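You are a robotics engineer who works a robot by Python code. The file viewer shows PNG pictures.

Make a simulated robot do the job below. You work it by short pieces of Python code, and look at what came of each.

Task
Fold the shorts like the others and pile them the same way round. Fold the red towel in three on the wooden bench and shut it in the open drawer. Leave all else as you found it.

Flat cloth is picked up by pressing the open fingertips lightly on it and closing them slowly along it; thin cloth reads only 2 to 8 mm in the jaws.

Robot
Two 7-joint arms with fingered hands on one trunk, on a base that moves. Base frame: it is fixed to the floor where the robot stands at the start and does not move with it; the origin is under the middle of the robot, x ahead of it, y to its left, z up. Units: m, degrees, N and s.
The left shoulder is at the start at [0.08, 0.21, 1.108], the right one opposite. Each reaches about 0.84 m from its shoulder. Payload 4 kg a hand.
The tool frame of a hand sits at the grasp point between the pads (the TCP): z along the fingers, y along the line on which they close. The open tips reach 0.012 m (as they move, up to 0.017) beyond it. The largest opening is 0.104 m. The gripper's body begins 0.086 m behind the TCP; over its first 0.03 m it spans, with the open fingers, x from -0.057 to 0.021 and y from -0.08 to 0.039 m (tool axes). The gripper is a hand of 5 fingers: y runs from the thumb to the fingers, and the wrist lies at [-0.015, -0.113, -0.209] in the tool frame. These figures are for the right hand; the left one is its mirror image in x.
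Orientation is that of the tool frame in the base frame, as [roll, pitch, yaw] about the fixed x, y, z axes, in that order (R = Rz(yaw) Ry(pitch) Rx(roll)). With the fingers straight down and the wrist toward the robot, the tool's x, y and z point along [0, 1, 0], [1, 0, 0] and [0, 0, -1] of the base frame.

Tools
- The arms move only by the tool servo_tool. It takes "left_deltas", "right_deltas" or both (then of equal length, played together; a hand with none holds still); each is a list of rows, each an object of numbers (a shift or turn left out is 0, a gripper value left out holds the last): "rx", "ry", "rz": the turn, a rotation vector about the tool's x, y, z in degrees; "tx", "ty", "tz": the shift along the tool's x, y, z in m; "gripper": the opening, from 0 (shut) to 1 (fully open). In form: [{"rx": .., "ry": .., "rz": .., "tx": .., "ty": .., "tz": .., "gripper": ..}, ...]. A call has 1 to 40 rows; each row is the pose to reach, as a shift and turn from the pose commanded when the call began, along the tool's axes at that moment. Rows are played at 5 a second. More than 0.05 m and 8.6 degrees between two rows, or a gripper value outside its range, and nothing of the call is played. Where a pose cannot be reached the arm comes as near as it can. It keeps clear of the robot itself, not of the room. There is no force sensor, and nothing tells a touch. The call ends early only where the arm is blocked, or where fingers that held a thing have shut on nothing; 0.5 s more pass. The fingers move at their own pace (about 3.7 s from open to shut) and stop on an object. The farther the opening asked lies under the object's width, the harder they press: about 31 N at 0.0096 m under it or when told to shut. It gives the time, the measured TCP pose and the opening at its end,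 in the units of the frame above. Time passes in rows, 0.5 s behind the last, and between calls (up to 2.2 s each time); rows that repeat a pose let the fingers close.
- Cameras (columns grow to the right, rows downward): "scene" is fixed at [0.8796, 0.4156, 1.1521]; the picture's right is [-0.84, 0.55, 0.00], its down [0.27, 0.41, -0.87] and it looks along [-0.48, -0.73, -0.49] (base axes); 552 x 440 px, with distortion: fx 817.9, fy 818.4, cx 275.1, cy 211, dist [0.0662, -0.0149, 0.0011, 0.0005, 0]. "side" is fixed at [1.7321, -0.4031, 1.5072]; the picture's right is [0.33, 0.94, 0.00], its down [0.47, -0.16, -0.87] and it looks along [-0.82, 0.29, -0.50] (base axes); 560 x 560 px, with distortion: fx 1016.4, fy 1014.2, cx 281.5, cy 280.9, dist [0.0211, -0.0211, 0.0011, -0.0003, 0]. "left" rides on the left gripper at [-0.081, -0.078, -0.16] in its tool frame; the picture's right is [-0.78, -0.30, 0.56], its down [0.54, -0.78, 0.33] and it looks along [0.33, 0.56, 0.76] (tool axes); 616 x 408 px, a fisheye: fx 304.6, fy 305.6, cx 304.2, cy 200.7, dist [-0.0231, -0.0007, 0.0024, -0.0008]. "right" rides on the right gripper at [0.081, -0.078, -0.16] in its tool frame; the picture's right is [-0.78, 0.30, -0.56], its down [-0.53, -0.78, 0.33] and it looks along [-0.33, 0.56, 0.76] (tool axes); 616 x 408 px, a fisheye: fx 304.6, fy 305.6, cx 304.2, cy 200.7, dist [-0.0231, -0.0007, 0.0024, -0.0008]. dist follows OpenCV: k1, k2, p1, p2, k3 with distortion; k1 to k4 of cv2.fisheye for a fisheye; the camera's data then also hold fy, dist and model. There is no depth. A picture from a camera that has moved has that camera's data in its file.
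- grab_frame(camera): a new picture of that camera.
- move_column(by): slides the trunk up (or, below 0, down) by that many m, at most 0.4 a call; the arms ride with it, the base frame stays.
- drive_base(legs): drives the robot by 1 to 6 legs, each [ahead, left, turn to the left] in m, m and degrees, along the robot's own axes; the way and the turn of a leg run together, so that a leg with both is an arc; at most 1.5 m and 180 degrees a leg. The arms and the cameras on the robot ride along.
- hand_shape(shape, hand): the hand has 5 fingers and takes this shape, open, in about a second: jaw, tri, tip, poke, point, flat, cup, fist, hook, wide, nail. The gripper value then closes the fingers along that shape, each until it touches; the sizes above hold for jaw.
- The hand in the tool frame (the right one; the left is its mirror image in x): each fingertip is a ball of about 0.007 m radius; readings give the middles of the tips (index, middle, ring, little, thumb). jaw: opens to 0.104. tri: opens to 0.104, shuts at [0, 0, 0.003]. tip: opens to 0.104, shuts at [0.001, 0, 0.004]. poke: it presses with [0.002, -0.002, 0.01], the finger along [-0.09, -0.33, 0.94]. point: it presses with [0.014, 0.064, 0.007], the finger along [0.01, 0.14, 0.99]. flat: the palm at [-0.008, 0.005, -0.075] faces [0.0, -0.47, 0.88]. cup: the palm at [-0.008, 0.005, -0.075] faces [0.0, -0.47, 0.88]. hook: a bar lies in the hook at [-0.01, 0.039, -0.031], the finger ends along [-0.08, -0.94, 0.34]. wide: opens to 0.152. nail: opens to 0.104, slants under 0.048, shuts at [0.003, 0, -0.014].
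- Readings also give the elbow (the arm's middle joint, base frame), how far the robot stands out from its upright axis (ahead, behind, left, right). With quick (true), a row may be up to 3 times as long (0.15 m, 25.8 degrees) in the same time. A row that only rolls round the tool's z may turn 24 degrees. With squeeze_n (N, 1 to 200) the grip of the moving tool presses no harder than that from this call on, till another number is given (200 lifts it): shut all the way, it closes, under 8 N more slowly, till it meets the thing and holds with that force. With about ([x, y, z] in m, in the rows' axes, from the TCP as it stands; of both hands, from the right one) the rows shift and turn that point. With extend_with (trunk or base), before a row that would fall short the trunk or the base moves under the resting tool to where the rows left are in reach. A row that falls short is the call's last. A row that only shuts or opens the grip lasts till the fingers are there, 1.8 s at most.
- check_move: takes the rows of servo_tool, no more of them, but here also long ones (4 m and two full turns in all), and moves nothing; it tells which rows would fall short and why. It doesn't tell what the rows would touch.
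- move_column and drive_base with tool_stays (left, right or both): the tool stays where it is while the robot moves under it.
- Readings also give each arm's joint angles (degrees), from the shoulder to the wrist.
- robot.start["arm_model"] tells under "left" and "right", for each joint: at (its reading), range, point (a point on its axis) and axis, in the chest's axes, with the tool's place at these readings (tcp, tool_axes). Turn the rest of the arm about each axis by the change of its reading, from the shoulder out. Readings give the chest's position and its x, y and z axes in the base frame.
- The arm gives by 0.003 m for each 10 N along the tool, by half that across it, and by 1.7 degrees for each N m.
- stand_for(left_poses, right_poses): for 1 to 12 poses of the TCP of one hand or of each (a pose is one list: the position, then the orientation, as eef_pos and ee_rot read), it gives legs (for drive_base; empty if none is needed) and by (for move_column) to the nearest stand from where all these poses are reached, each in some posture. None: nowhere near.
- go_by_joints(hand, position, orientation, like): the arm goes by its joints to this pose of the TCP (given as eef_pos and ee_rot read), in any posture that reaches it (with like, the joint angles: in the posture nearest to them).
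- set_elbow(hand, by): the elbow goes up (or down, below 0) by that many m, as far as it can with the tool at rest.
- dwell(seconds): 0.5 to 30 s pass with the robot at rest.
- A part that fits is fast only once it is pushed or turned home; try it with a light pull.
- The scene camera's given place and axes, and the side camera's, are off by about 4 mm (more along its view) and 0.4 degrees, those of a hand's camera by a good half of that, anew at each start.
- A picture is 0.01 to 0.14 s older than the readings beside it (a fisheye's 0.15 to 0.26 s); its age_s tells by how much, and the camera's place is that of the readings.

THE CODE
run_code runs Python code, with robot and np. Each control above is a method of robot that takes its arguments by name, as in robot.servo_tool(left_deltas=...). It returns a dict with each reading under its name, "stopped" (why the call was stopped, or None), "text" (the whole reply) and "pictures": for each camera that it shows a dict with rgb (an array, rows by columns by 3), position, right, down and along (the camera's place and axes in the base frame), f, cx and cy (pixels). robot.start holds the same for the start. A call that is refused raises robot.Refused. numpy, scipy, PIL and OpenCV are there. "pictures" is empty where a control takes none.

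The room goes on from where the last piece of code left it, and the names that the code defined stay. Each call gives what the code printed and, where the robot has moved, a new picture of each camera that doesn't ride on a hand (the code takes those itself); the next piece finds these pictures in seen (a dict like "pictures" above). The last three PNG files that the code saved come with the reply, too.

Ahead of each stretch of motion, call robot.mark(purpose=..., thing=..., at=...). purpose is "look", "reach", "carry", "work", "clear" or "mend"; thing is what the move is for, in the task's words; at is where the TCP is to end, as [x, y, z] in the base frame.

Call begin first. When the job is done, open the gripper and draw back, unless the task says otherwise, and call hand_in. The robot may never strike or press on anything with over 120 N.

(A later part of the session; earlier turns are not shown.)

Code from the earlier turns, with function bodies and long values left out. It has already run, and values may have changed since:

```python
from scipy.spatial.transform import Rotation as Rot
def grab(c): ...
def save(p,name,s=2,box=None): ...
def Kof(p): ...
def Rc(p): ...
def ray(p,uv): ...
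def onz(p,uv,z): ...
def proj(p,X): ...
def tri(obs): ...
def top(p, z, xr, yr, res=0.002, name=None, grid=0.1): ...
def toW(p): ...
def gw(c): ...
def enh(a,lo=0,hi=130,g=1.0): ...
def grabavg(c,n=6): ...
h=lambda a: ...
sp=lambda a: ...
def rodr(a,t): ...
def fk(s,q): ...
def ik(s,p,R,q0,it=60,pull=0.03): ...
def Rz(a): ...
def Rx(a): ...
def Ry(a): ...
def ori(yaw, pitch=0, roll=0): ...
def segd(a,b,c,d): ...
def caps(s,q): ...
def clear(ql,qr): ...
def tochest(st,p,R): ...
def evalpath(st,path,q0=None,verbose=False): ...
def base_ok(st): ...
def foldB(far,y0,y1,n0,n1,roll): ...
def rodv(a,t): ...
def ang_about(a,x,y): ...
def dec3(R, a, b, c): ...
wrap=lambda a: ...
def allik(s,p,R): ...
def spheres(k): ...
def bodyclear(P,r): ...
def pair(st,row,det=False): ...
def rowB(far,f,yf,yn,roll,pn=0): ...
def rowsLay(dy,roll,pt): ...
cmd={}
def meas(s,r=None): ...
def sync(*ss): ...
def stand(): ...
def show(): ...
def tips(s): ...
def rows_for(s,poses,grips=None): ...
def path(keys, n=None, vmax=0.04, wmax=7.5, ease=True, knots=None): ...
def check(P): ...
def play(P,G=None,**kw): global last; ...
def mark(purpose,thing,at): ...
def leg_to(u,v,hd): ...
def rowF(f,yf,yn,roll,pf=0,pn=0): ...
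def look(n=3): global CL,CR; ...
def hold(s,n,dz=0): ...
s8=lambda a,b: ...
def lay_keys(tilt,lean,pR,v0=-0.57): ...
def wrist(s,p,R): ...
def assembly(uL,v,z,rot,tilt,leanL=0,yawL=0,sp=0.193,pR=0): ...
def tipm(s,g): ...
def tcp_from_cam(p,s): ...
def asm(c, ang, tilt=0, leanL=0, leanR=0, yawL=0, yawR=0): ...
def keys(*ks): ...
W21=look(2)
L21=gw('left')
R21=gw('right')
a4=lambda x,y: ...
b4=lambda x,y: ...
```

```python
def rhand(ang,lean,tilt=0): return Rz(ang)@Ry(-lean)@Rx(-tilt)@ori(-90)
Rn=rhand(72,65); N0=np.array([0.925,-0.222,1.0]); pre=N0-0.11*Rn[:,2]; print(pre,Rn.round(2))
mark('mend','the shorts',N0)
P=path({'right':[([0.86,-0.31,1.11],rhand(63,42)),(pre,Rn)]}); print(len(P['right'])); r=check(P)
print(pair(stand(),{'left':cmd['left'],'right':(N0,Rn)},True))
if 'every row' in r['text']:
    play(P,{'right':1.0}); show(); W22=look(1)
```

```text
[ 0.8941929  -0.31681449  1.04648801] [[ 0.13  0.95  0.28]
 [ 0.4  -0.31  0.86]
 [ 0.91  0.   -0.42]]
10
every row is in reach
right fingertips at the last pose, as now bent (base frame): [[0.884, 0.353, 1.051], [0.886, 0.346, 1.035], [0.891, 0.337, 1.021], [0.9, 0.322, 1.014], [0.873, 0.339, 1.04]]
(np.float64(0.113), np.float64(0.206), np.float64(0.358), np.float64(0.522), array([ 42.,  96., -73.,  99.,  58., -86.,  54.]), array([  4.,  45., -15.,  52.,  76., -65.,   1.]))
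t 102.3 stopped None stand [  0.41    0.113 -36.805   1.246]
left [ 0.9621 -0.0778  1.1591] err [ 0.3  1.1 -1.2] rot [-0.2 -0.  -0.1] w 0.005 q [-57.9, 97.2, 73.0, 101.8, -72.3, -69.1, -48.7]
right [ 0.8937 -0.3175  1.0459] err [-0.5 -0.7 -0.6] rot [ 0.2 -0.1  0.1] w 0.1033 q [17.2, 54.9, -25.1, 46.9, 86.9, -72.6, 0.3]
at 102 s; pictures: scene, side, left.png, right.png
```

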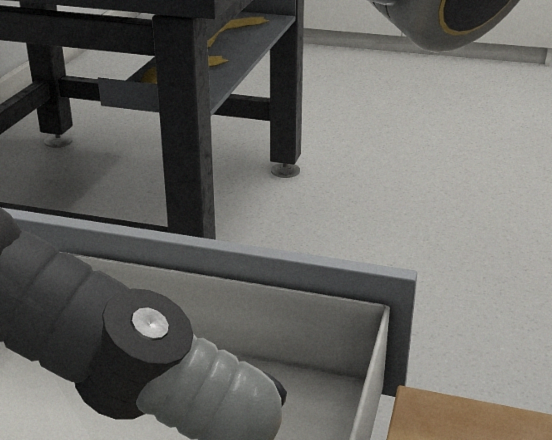

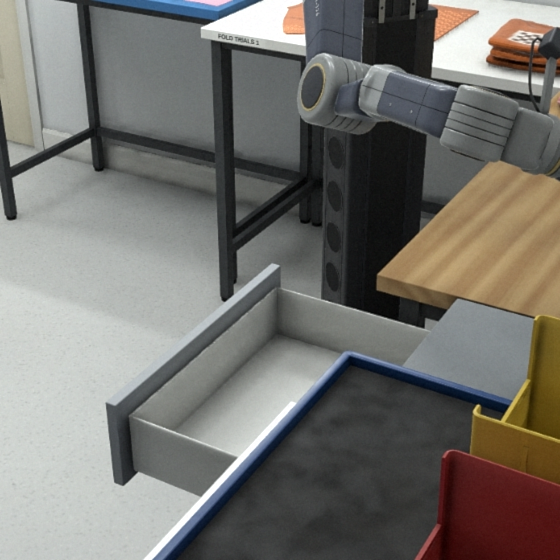

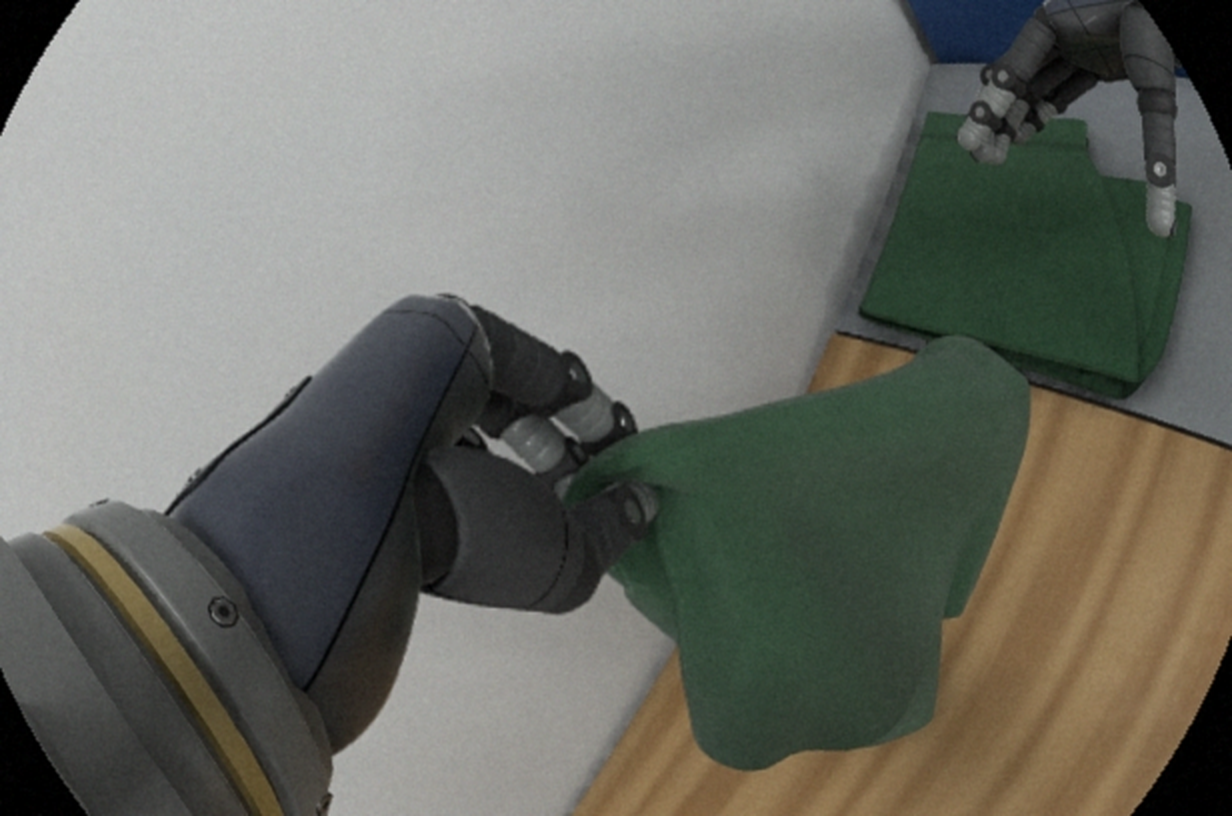

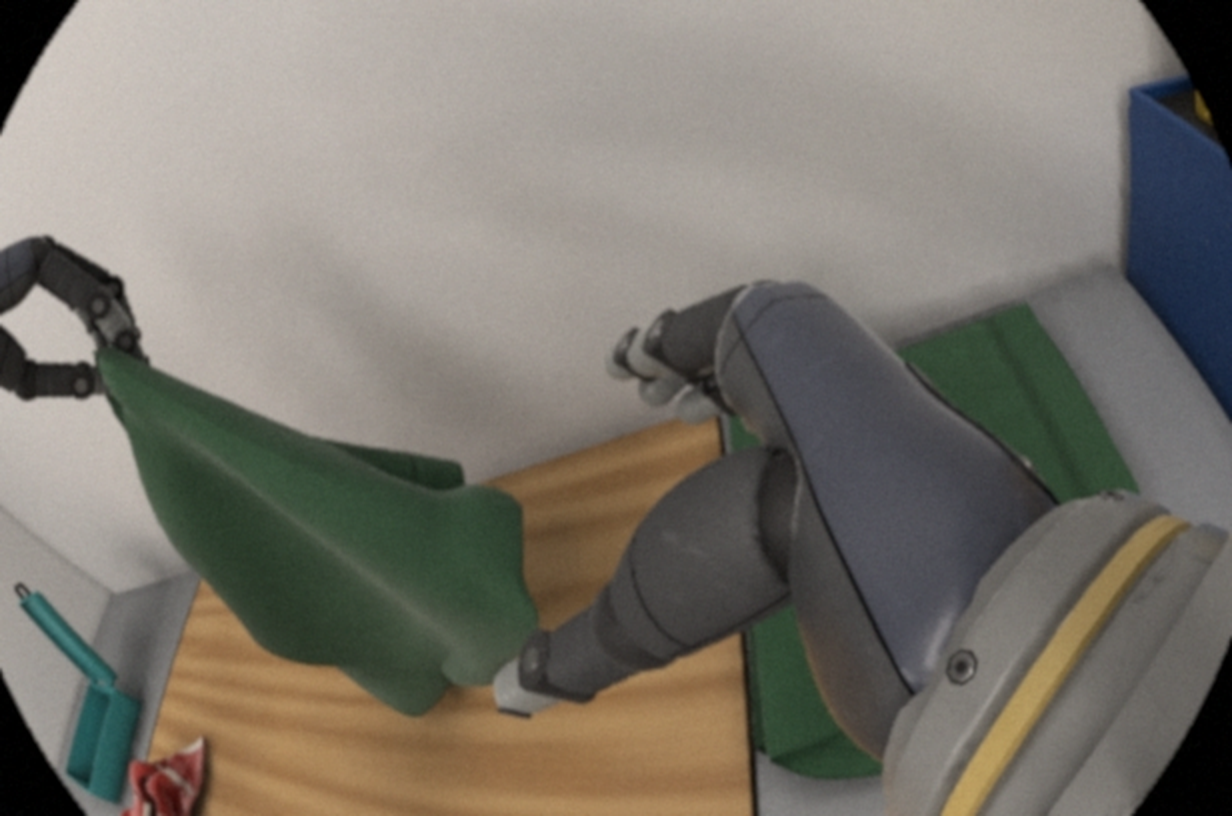

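```python
L22=grabavg('left',2); R22=grabavg('right',3)
save(enh(L22['rgb'],5,110),'a.png',4,(270,150,570,408)); save(enh(R22['rgb'],5,110),'b.png',5,(30,160,290,380))
def epi(p,uv,q,ds=np.arange(0.15,0.6,0.05)):
    X=p['position']+ds[:,None]*ray(p,uv); return X,proj(q,X)
for a in [(967,162),(830,72),(760,100),(785,845),(845,635)]:
    X,uv=epi(L22,a4(*a),R22,np.arange(0.26,0.5,0.04)); print(a,[((uv[i]-[30,160])*5).round().tolist() for i in range(len(uv))])
```

```text
(967, 162) [[632.0, 650.0], [847.0, 690.0], [1041.0, 719.0], [1212.0, 739.0], [1360.0, 752.0], [1487.0, 761.0]]
(830, 72) [[649.0, 446.0], [859.0, 468.0], [1048.0, 484.0], [1215.0, 495.0], [1360.0, 503.0], [1484.0, 508.0]]
(760, 100) [[631.0, 397.0], [827.0, 414.0], [1004.0, 427.0], [1160.0, 436.0], [1296.0, 443.0], [1413.0, 448.0]]
(785, 845) [[344.0, 830.0], [466.0, 878.0], [575.0, 916.0], [673.0, 947.0], [760.0, 972.0], [837.0, 993.0]]
(845, 635) [[444.0, 784.0], [588.0, 829.0], [717.0, 865.0], [832.0, 893.0], [934.0, 915.0], [1024.0, 932.0]]
at 102 s; pictures: a.png, b.png
```

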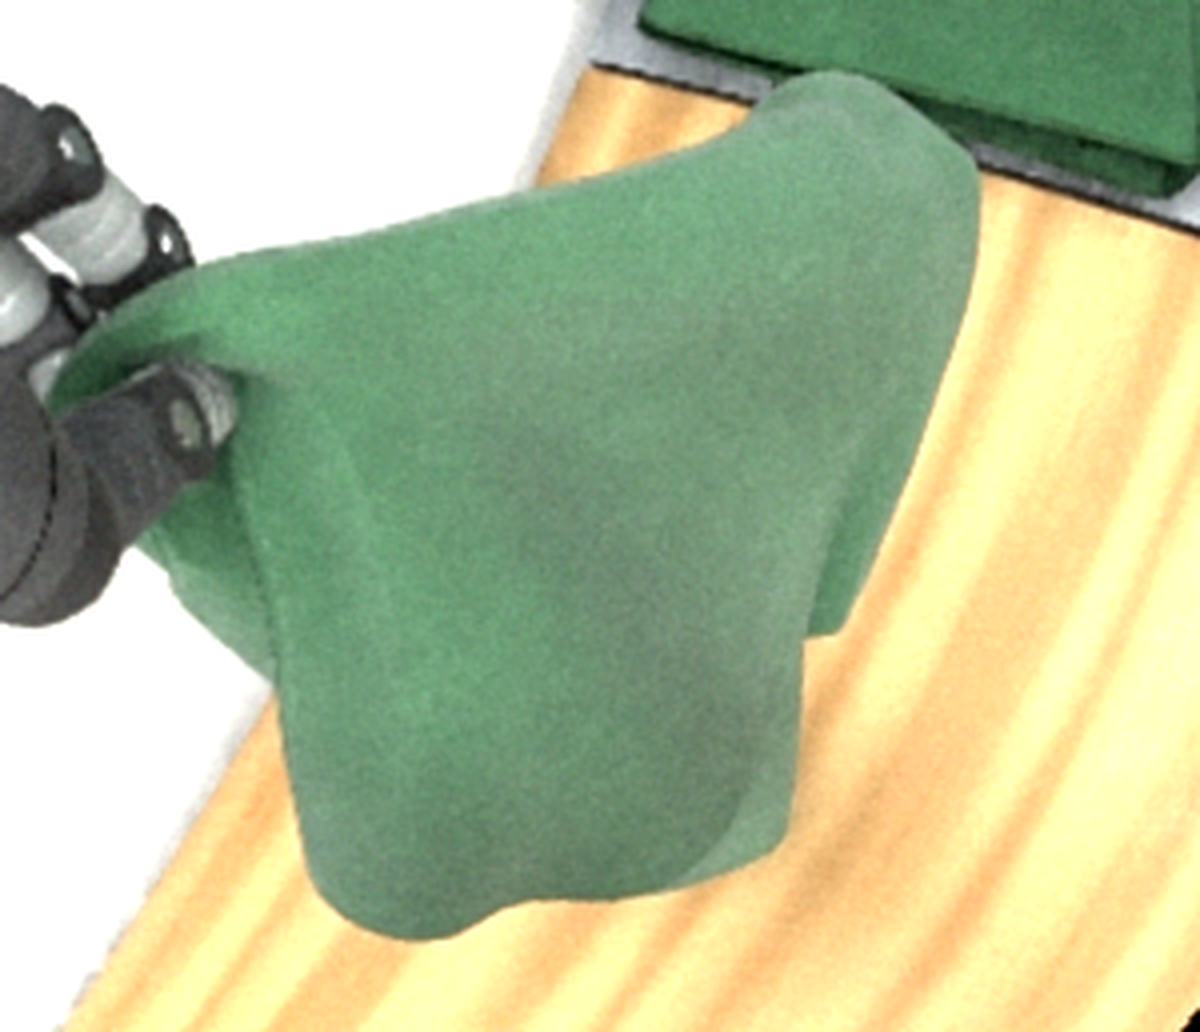

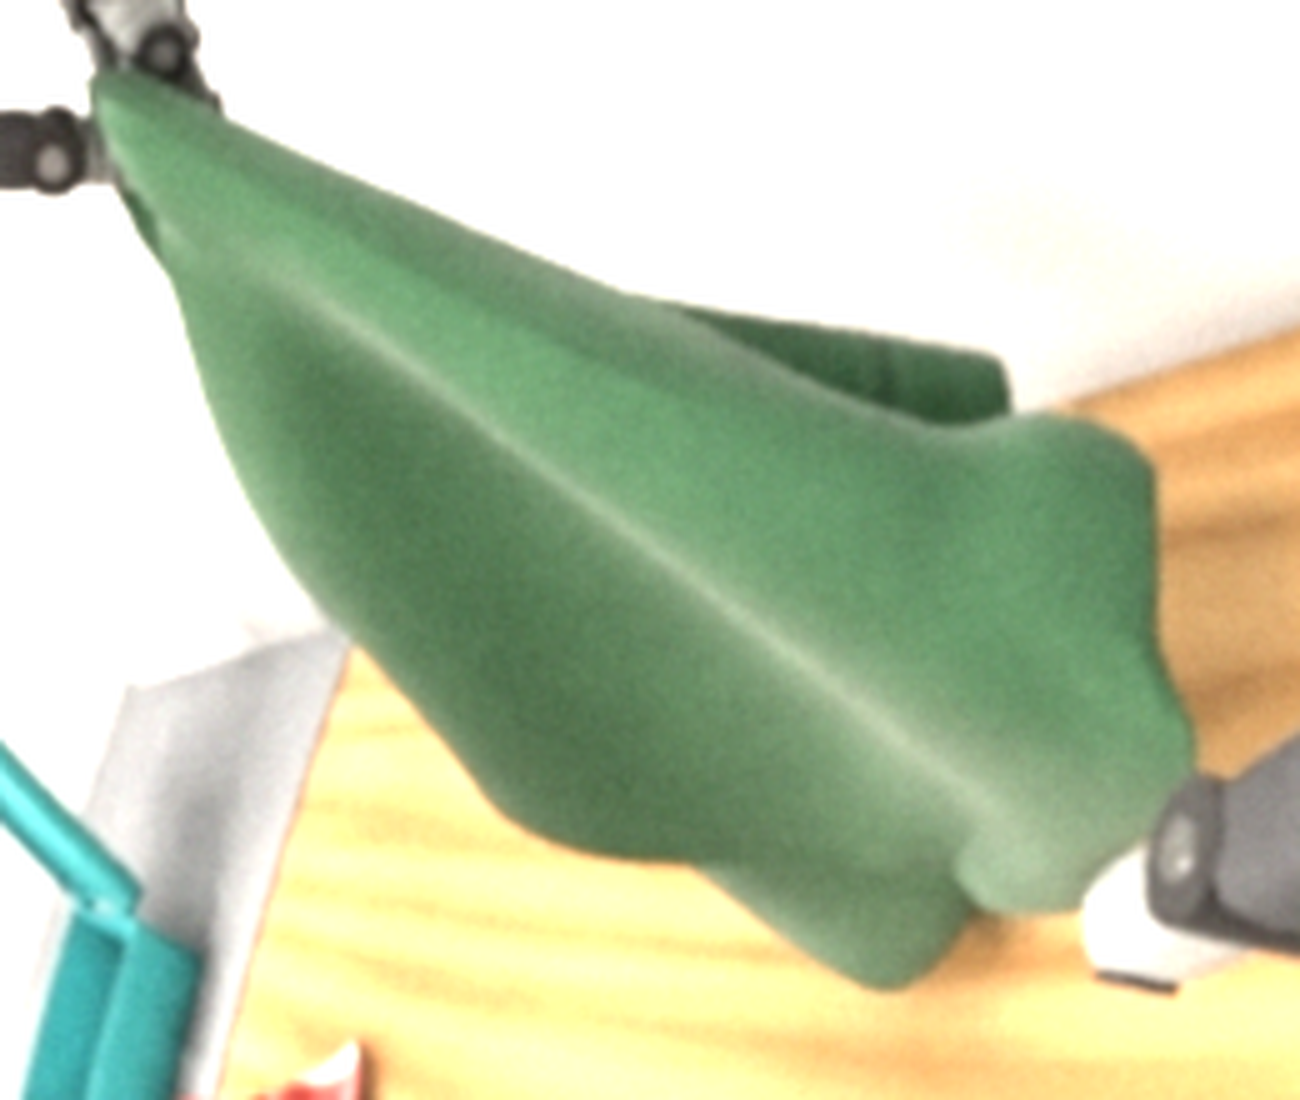

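```python
mark('look','the hanging shorts',[0.88,-0.34,0.95])
Rv=rhand(72,100)
P=path({'left':[(cmd['left'][0]+[0,0,0.16],cmd['left'][1])],'right':[([0.885,-0.33,0.97],Rv)]},vmax=0.025); print(len(P['right'])); r=check(P)
p_,R_=P['right'][-1]; print(wrist('right',p_,R_),p_+R_@[0.081,-0.078,-0.16])
if 'every row' in r['text']:
    play(P); show(); W23=look(1); L23,R23=W23
    save(enh(R23['rgb'],0,110),'a.png',4,(0,130,300,408))
```

```text
9
right hand would fall short: row 7, 8, 9 (row 7: joint 4 at its end (1 is at the shoulder); short by 0.006 m and 2.0 degrees; the last pose is in reach with the trunk moved by -0.05 m; with extend_with the robot looks for a place from which the rows are in reach)
left fingertips at the last pose, as now bent (base frame): [[0.795, 0.565, 1.316], [0.786, 0.584, 1.319], [0.781, 0.6, 1.323], [0.78, 0.614, 1.337], [0.779, 0.566, 1.32]]
right fingertips at the last pose, as now bent (base frame): [[0.938, 0.354, 0.977], [0.937, 0.358, 0.96], [0.937, 0.357, 0.943], [0.942, 0.341, 0.924], [0.829, 0.308, 0.97]]
[ 0.71172081 -0.49115069  0.93353388] [ 0.75777954 -0.46913102  1.02198572]
at 102 s; pictures: scene, side
```

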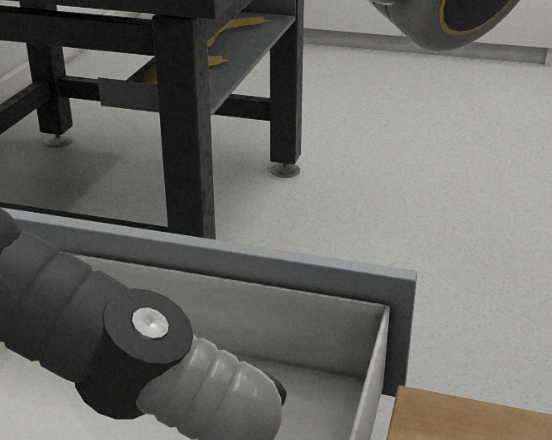

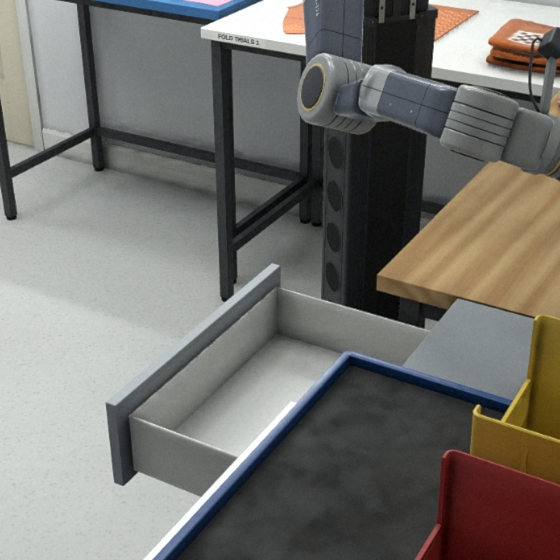

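```python
Rv=rhand(66,100)
P=path({'left':[(cmd['left'][0]+[0,0,0.17],cmd['left'][1])],'right':[([0.875,-0.295,0.985],Rv)]},vmax=0.025); print(len(P['right'])); r=check(P)
if 'every row' in r['text']:
    play(P); show(); W23=look(1); L23,R23=W23
    save(enh(R23['rgb'],0,110),'a.png',4,(0,130,300,408))
```

```text
9
every row is in reach
left fingertips at the last pose, as now bent (base frame): [[0.795, 0.565, 1.326], [0.786, 0.584, 1.329], [0.781, 0.6, 1.333], [0.78, 0.614, 1.347], [0.779, 0.566, 1.33]]
right fingertips at the last pose, as now bent (base frame): [[0.91, 0.369, 0.992], [0.909, 0.372, 0.975], [0.909, 0.371, 0.958], [0.912, 0.355, 0.939], [0.796, 0.334, 0.985]]
t 104.7 stopped None stand [  0.41    0.113 -36.805   1.247]
left [ 0.9617 -0.0772  1.3297] err [-0.1  1.7 -0.6] rot [-0.2 -0.  -0.1] w 0.005 q [-40.5, 102.2, 41.0, 81.2, -69.1, -101.1, -34.9]
right [ 0.8746 -0.2953  0.9845] err [-0.4 -0.3 -0.5] rot [ 0.1 -0.2  0.1] w 0.1033 q [10.7, 40.4, -10.0, 32.4, 111.0, -74.3, -15.0]
at 106 s; pictures: scene, side, left.png, right.png, a.png
```

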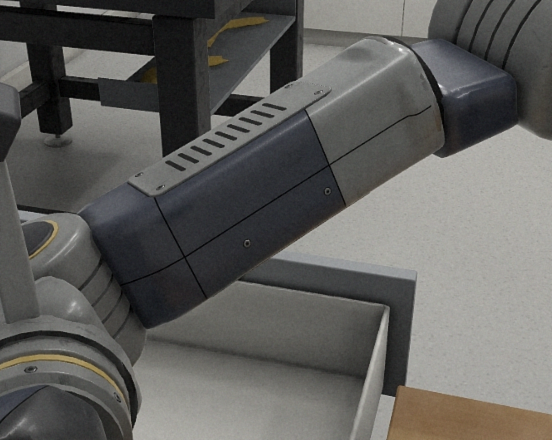

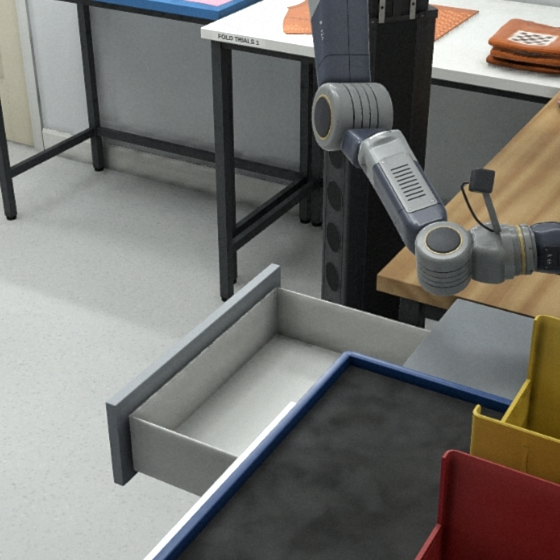

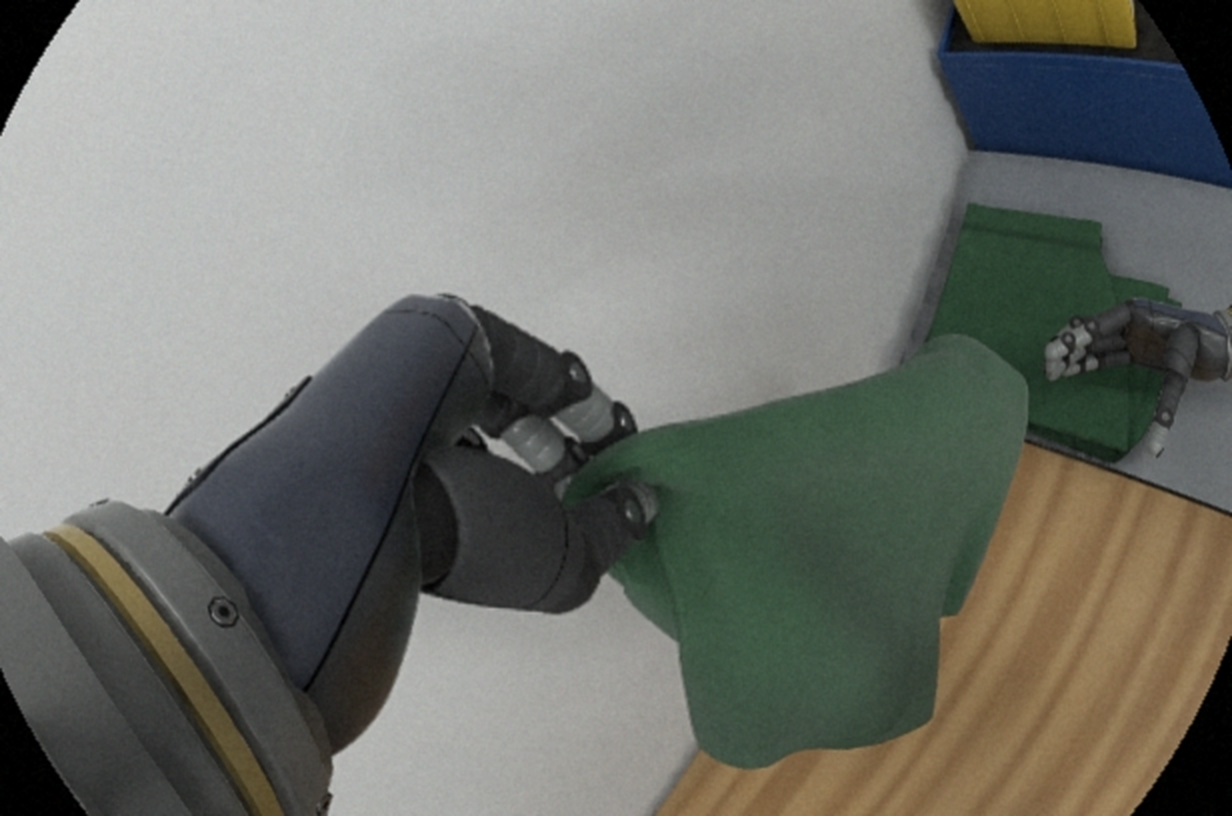

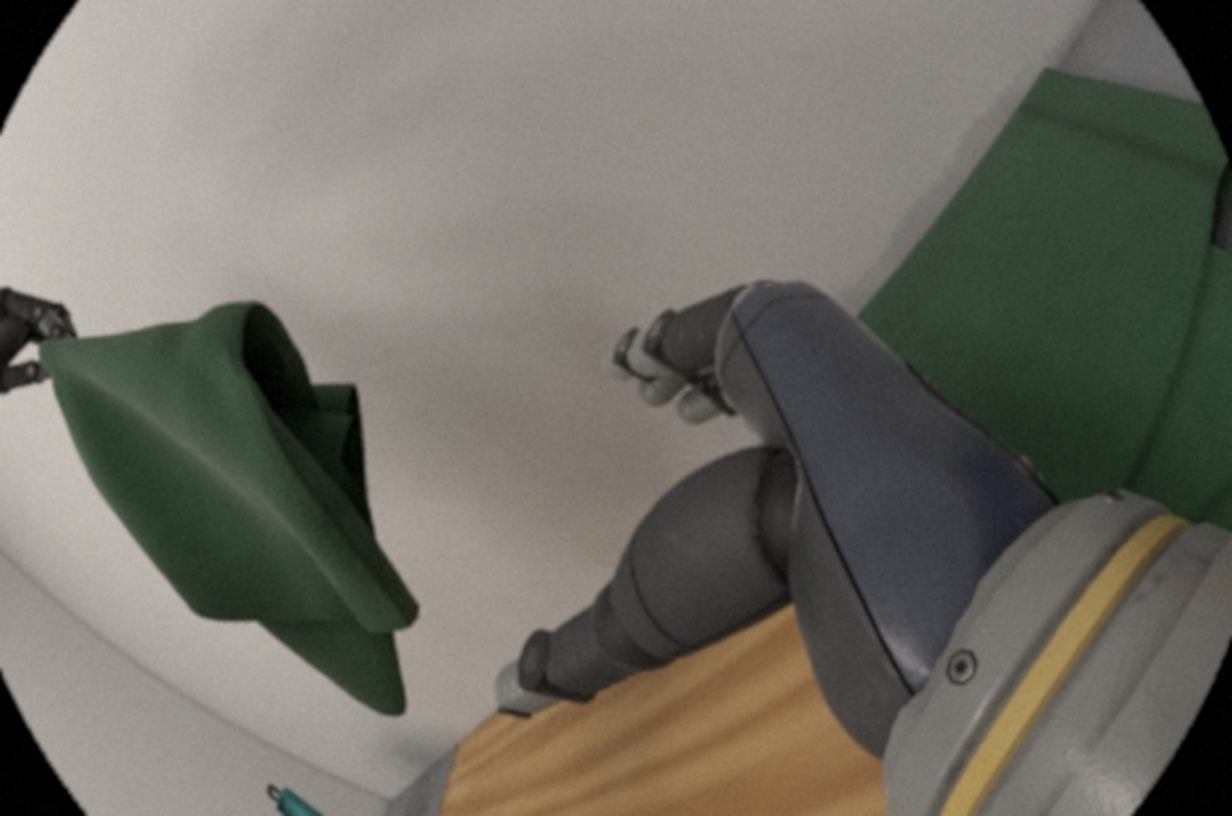

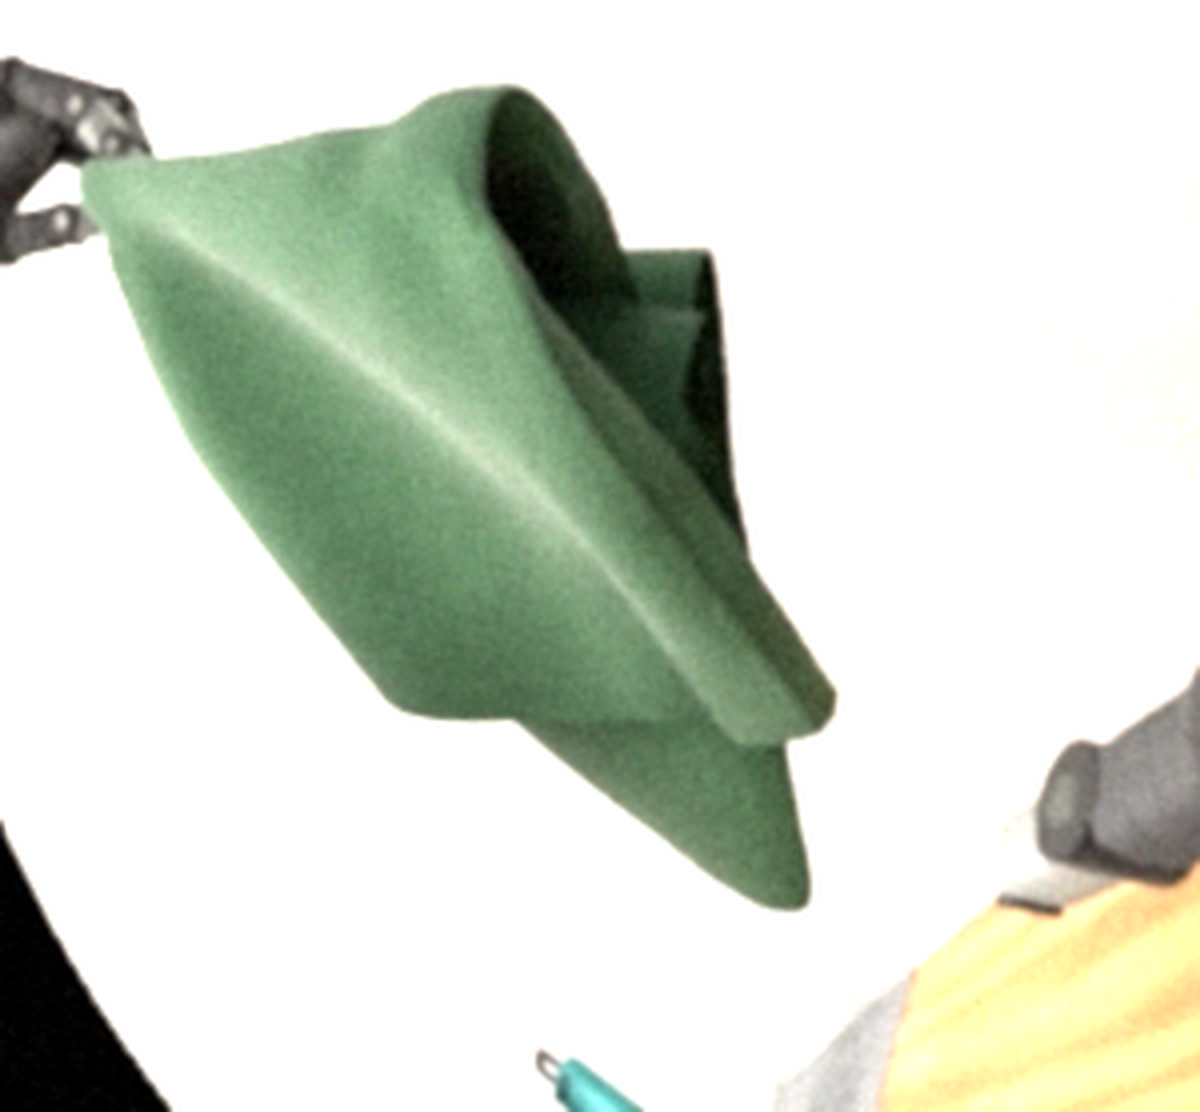

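```python
R23=grabavg('right',8); L23=grabavg('left',2)
save(enh(R23['rgb'],0,75,0.7),'a.png',9,(100,140,220,290))
def shifted(p,d): return dict(p,position=p['position']+np.array(d))
R22s=shifted(R22,[0,0,0.1706])
print('band corner',tri([(R22s,(30+1003/5,160+358/5)),(R23,(710/4,130+250/4))]))
print('outer hem',tri([(R22s,(30+1050/5,160+905/5)),(R23,(800/4,130+735/4)),(L23,a4(845,635))]))
print('inner hem',tri([(R22s,(30+890/5,160+990/5)),(R23,(795/4,130+905/4)),(L23,a4(785,845))]))
print(R23['position'])
```

```text
band corner (array([ 1.0482, -0.1431,  1.116 ]), [0.0004, 0.0004])
outer hem (array([ 0.9198, -0.0989,  1.0152]), [0.005, 0.0036, 0.0074])
inner hem (array([ 0.9019, -0.0164,  0.9924]), [0.0017, 0.0028, 0.0045])
[ 0.73425253 -0.42064383  1.0373    ]
at 106 s; pictures: a.png
```

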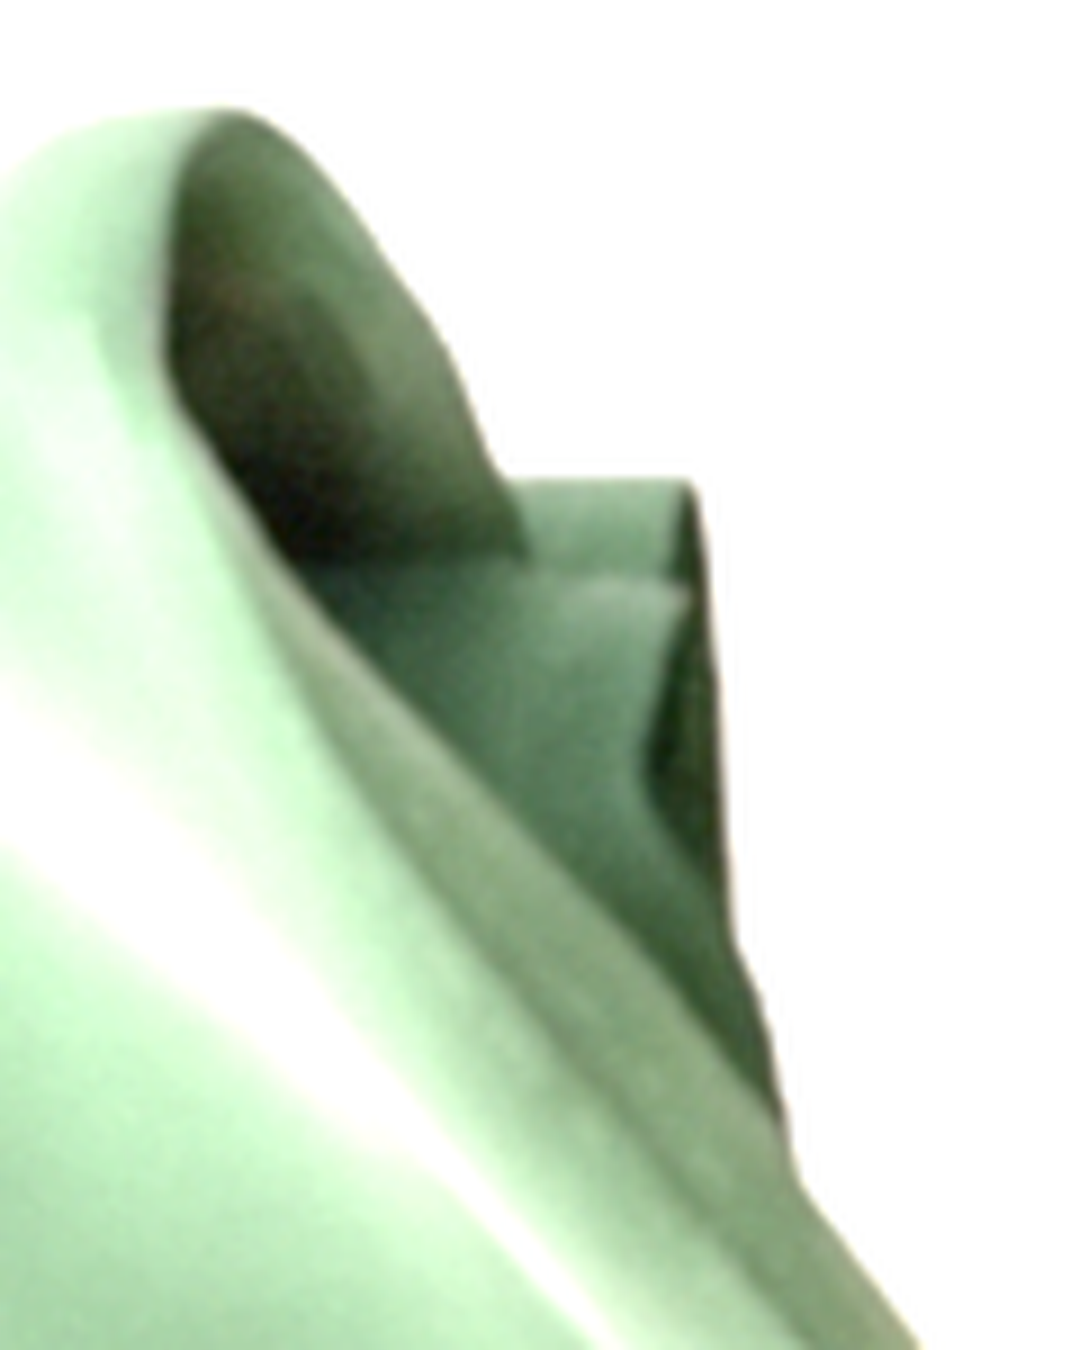

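```python
mark('mend','the shorts',[0.98,-0.06,1.33])
p_,R_=cmd['left']
P=path({'left':[(p_+[0.02,0.0,0],Rz(-70)@R_)]},wmax=5); print(len(P['left'])); r=check(P)
if 'every row' in r['text']:
    play(P); last=robot.dwell(seconds=1.5); show(); W24=look(1); L24,R24=W24
    save(enh(R24['rgb'],0,85,0.7),'a.png',5,(0,130,260,380))
```

```text
17
left hand would fall short: row 11, 12, 13, 14, 15, 16, 17 (row 11: the arm would meet the robot's body; short by 0.002 m and 5.0 degrees; another posture of the arm reaches the last pose; with extend_with the robot looks for a place from which the rows are in reach)
left fingertips at the last pose, as now bent (base frame): [[0.792, 0.566, 1.326], [0.807, 0.581, 1.329], [0.82, 0.591, 1.333], [0.833, 0.597, 1.347], [0.788, 0.581, 1.33]]
at 106 s; pictures: scene, side
```

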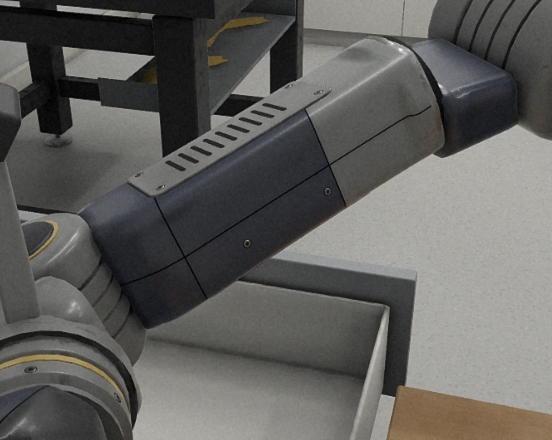

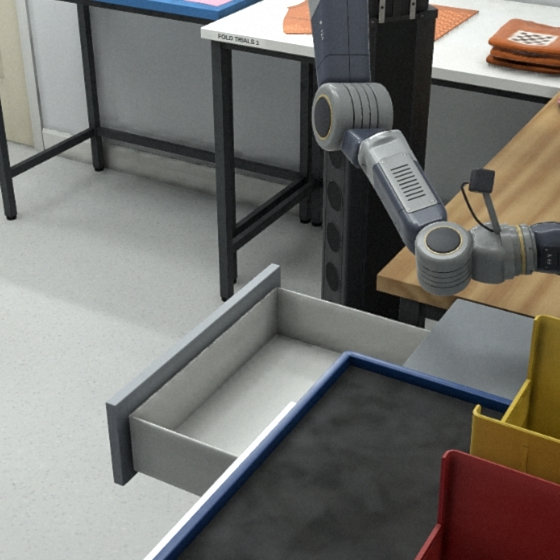

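```python
p_,R_=cmd['left']
def tiltf(R,a): return R@Rot.from_euler('x',-a,degrees=True).as_matrix()   # fingers toward tool +y
for dy,pt,dp in [(-70,25,[0.0,-0.01,0]),(-70,35,[-0.01,-0.02,0]),(-60,35,[-0.02,-0.03,0])]:
    P=path({'left':[(p_+dp,tiltf(Rz(dy)@R_,pt))]},wmax=5); print(len(P['left']),P['left'][-1][1].round(2)); r=check(P)
    if 'every row' in r['text']:
        play(P); last=robot.dwell(seconds=1.5); show(); W24=look(1); L24,R24=W24
        save(enh(R24['rgb'],0,85,0.7),'a.png',5,(0,130,260,380)); break
```

```text
18 [[ 0.96 -0.27 -0.05]
 [-0.26 -0.8  -0.55]
 [ 0.11  0.54 -0.83]]
left hand would fall short: row 12, 13, 14, 15, 16, 17, 18 (row 12: the arm would meet the robot's body; short by 0.001 m and 7.0 degrees; another posture of the arm reaches the last pose; with extend_with the robot looks for a place from which the rows are in reach)
left fingertips at the last pose, as now bent (base frame): [[0.782, 0.546, 1.333], [0.798, 0.561, 1.333], [0.811, 0.572, 1.336], [0.821, 0.582, 1.349], [0.779, 0.561, 1.33]]
19 [[ 0.96 -0.26 -0.1 ]
 [-0.26 -0.69 -0.68]
 [ 0.11  0.68 -0.73]]
left hand would fall short: row 13, 14, 15, 16, 17, 18, 19 (row 13: the arm would meet the robot's body; short by 0.002 m and 7.0 degrees; another posture of the arm reaches the last pose; with extend_with the robot looks for a place from which the rows are in reach)
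left fingertips at the last pose, as now bent (base frame): [[0.781, 0.532, 1.336], [0.796, 0.547, 1.335], [0.81, 0.558, 1.337], [0.819, 0.57, 1.348], [0.777, 0.547, 1.33]]
17 [[ 0.99 -0.14  0.02]
 [-0.09 -0.72 -0.69]
 [ 0.11  0.68 -0.73]]
left hand would fall short: row 14, 15, 16, 17 (row 14: the arm would meet the robot's body; short by 0.003 m and 7.0 degrees; another posture of the arm reaches the last pose; with extend_with the robot looks for a place from which the rows are in reach)
left fingertips at the last pose, as now bent (base frame): [[0.783, 0.518, 1.336], [0.795, 0.535, 1.335], [0.807, 0.548, 1.337], [0.814, 0.562, 1.348], [0.777, 0.532, 1.33]]
at 106 s; pictures: scene, side
```

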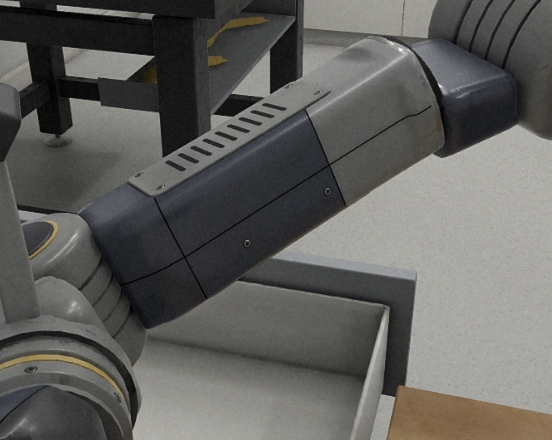

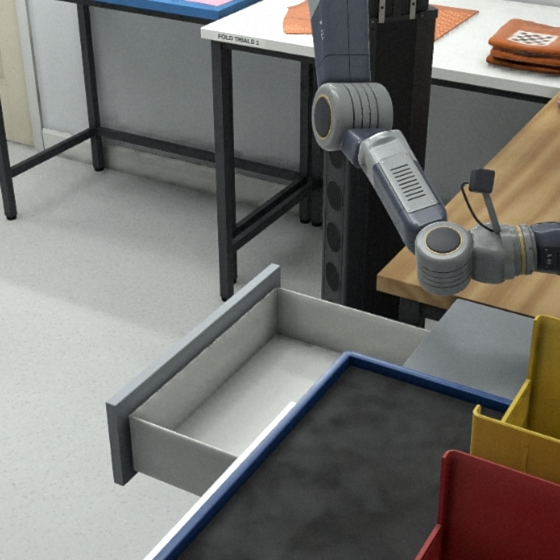

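```python
p_,R_=cmd['left']
for dy,pt,dp,ln in [(-65,30,[0.0,-0.02,-0.08],0),(-65,30,[0.02,-0.03,-0.08],12),(-55,35,[0.0,-0.04,-0.1],12)]:
    P=path({'left':[(p_+np.array(dp)*0.8,Ry(-ln)@tiltf(Rz(dy*0.3)@R_,pt*0.9)),(p_+dp,Ry(-ln)@tiltf(Rz(dy)@R_,pt))]},wmax=5); print(len(P['left']),P['left'][-1][1].round(2)); r=check(P)
    if 'every row' in r['text']:
        play(P); last=robot.dwell(seconds=1.5); show(); W24=look(1); L24,R24=W24
        save(enh(R24['rgb'],0,85,0.7),'a.png',5,(0,130,260,380)); break
```

```text
19 [[ 0.98 -0.2  -0.02]
 [-0.17 -0.77 -0.62]
 [ 0.11  0.61 -0.78]]
every row is in reach
left fingertips at the last pose, as now bent (base frame): [[0.79, 0.538, 1.255], [0.804, 0.554, 1.254], [0.817, 0.566, 1.256], [0.826, 0.578, 1.269], [0.785, 0.553, 1.25]]
t 113.2 stopped None stand [  0.41    0.113 -36.805   1.246]
left [ 0.9622 -0.0971  1.2499] err [ 0.4  1.8 -0.4] rot [-0.2  0.1 -0. ] w 0.0026 q [0.1, 68.5, 32.4, 81.7, 49.2, -115.7, -51.7]
right [ 0.8755 -0.2953  0.9847] err [ 0.5 -0.3 -0.3] rot [ 0.  -0.1  0.1] w 0.1033 q [11.0, 40.5, -11.0, 32.5, 111.6, -74.1, -14.9]
at 114 s; pictures: scene, side, left.png, right.png, a.png
```

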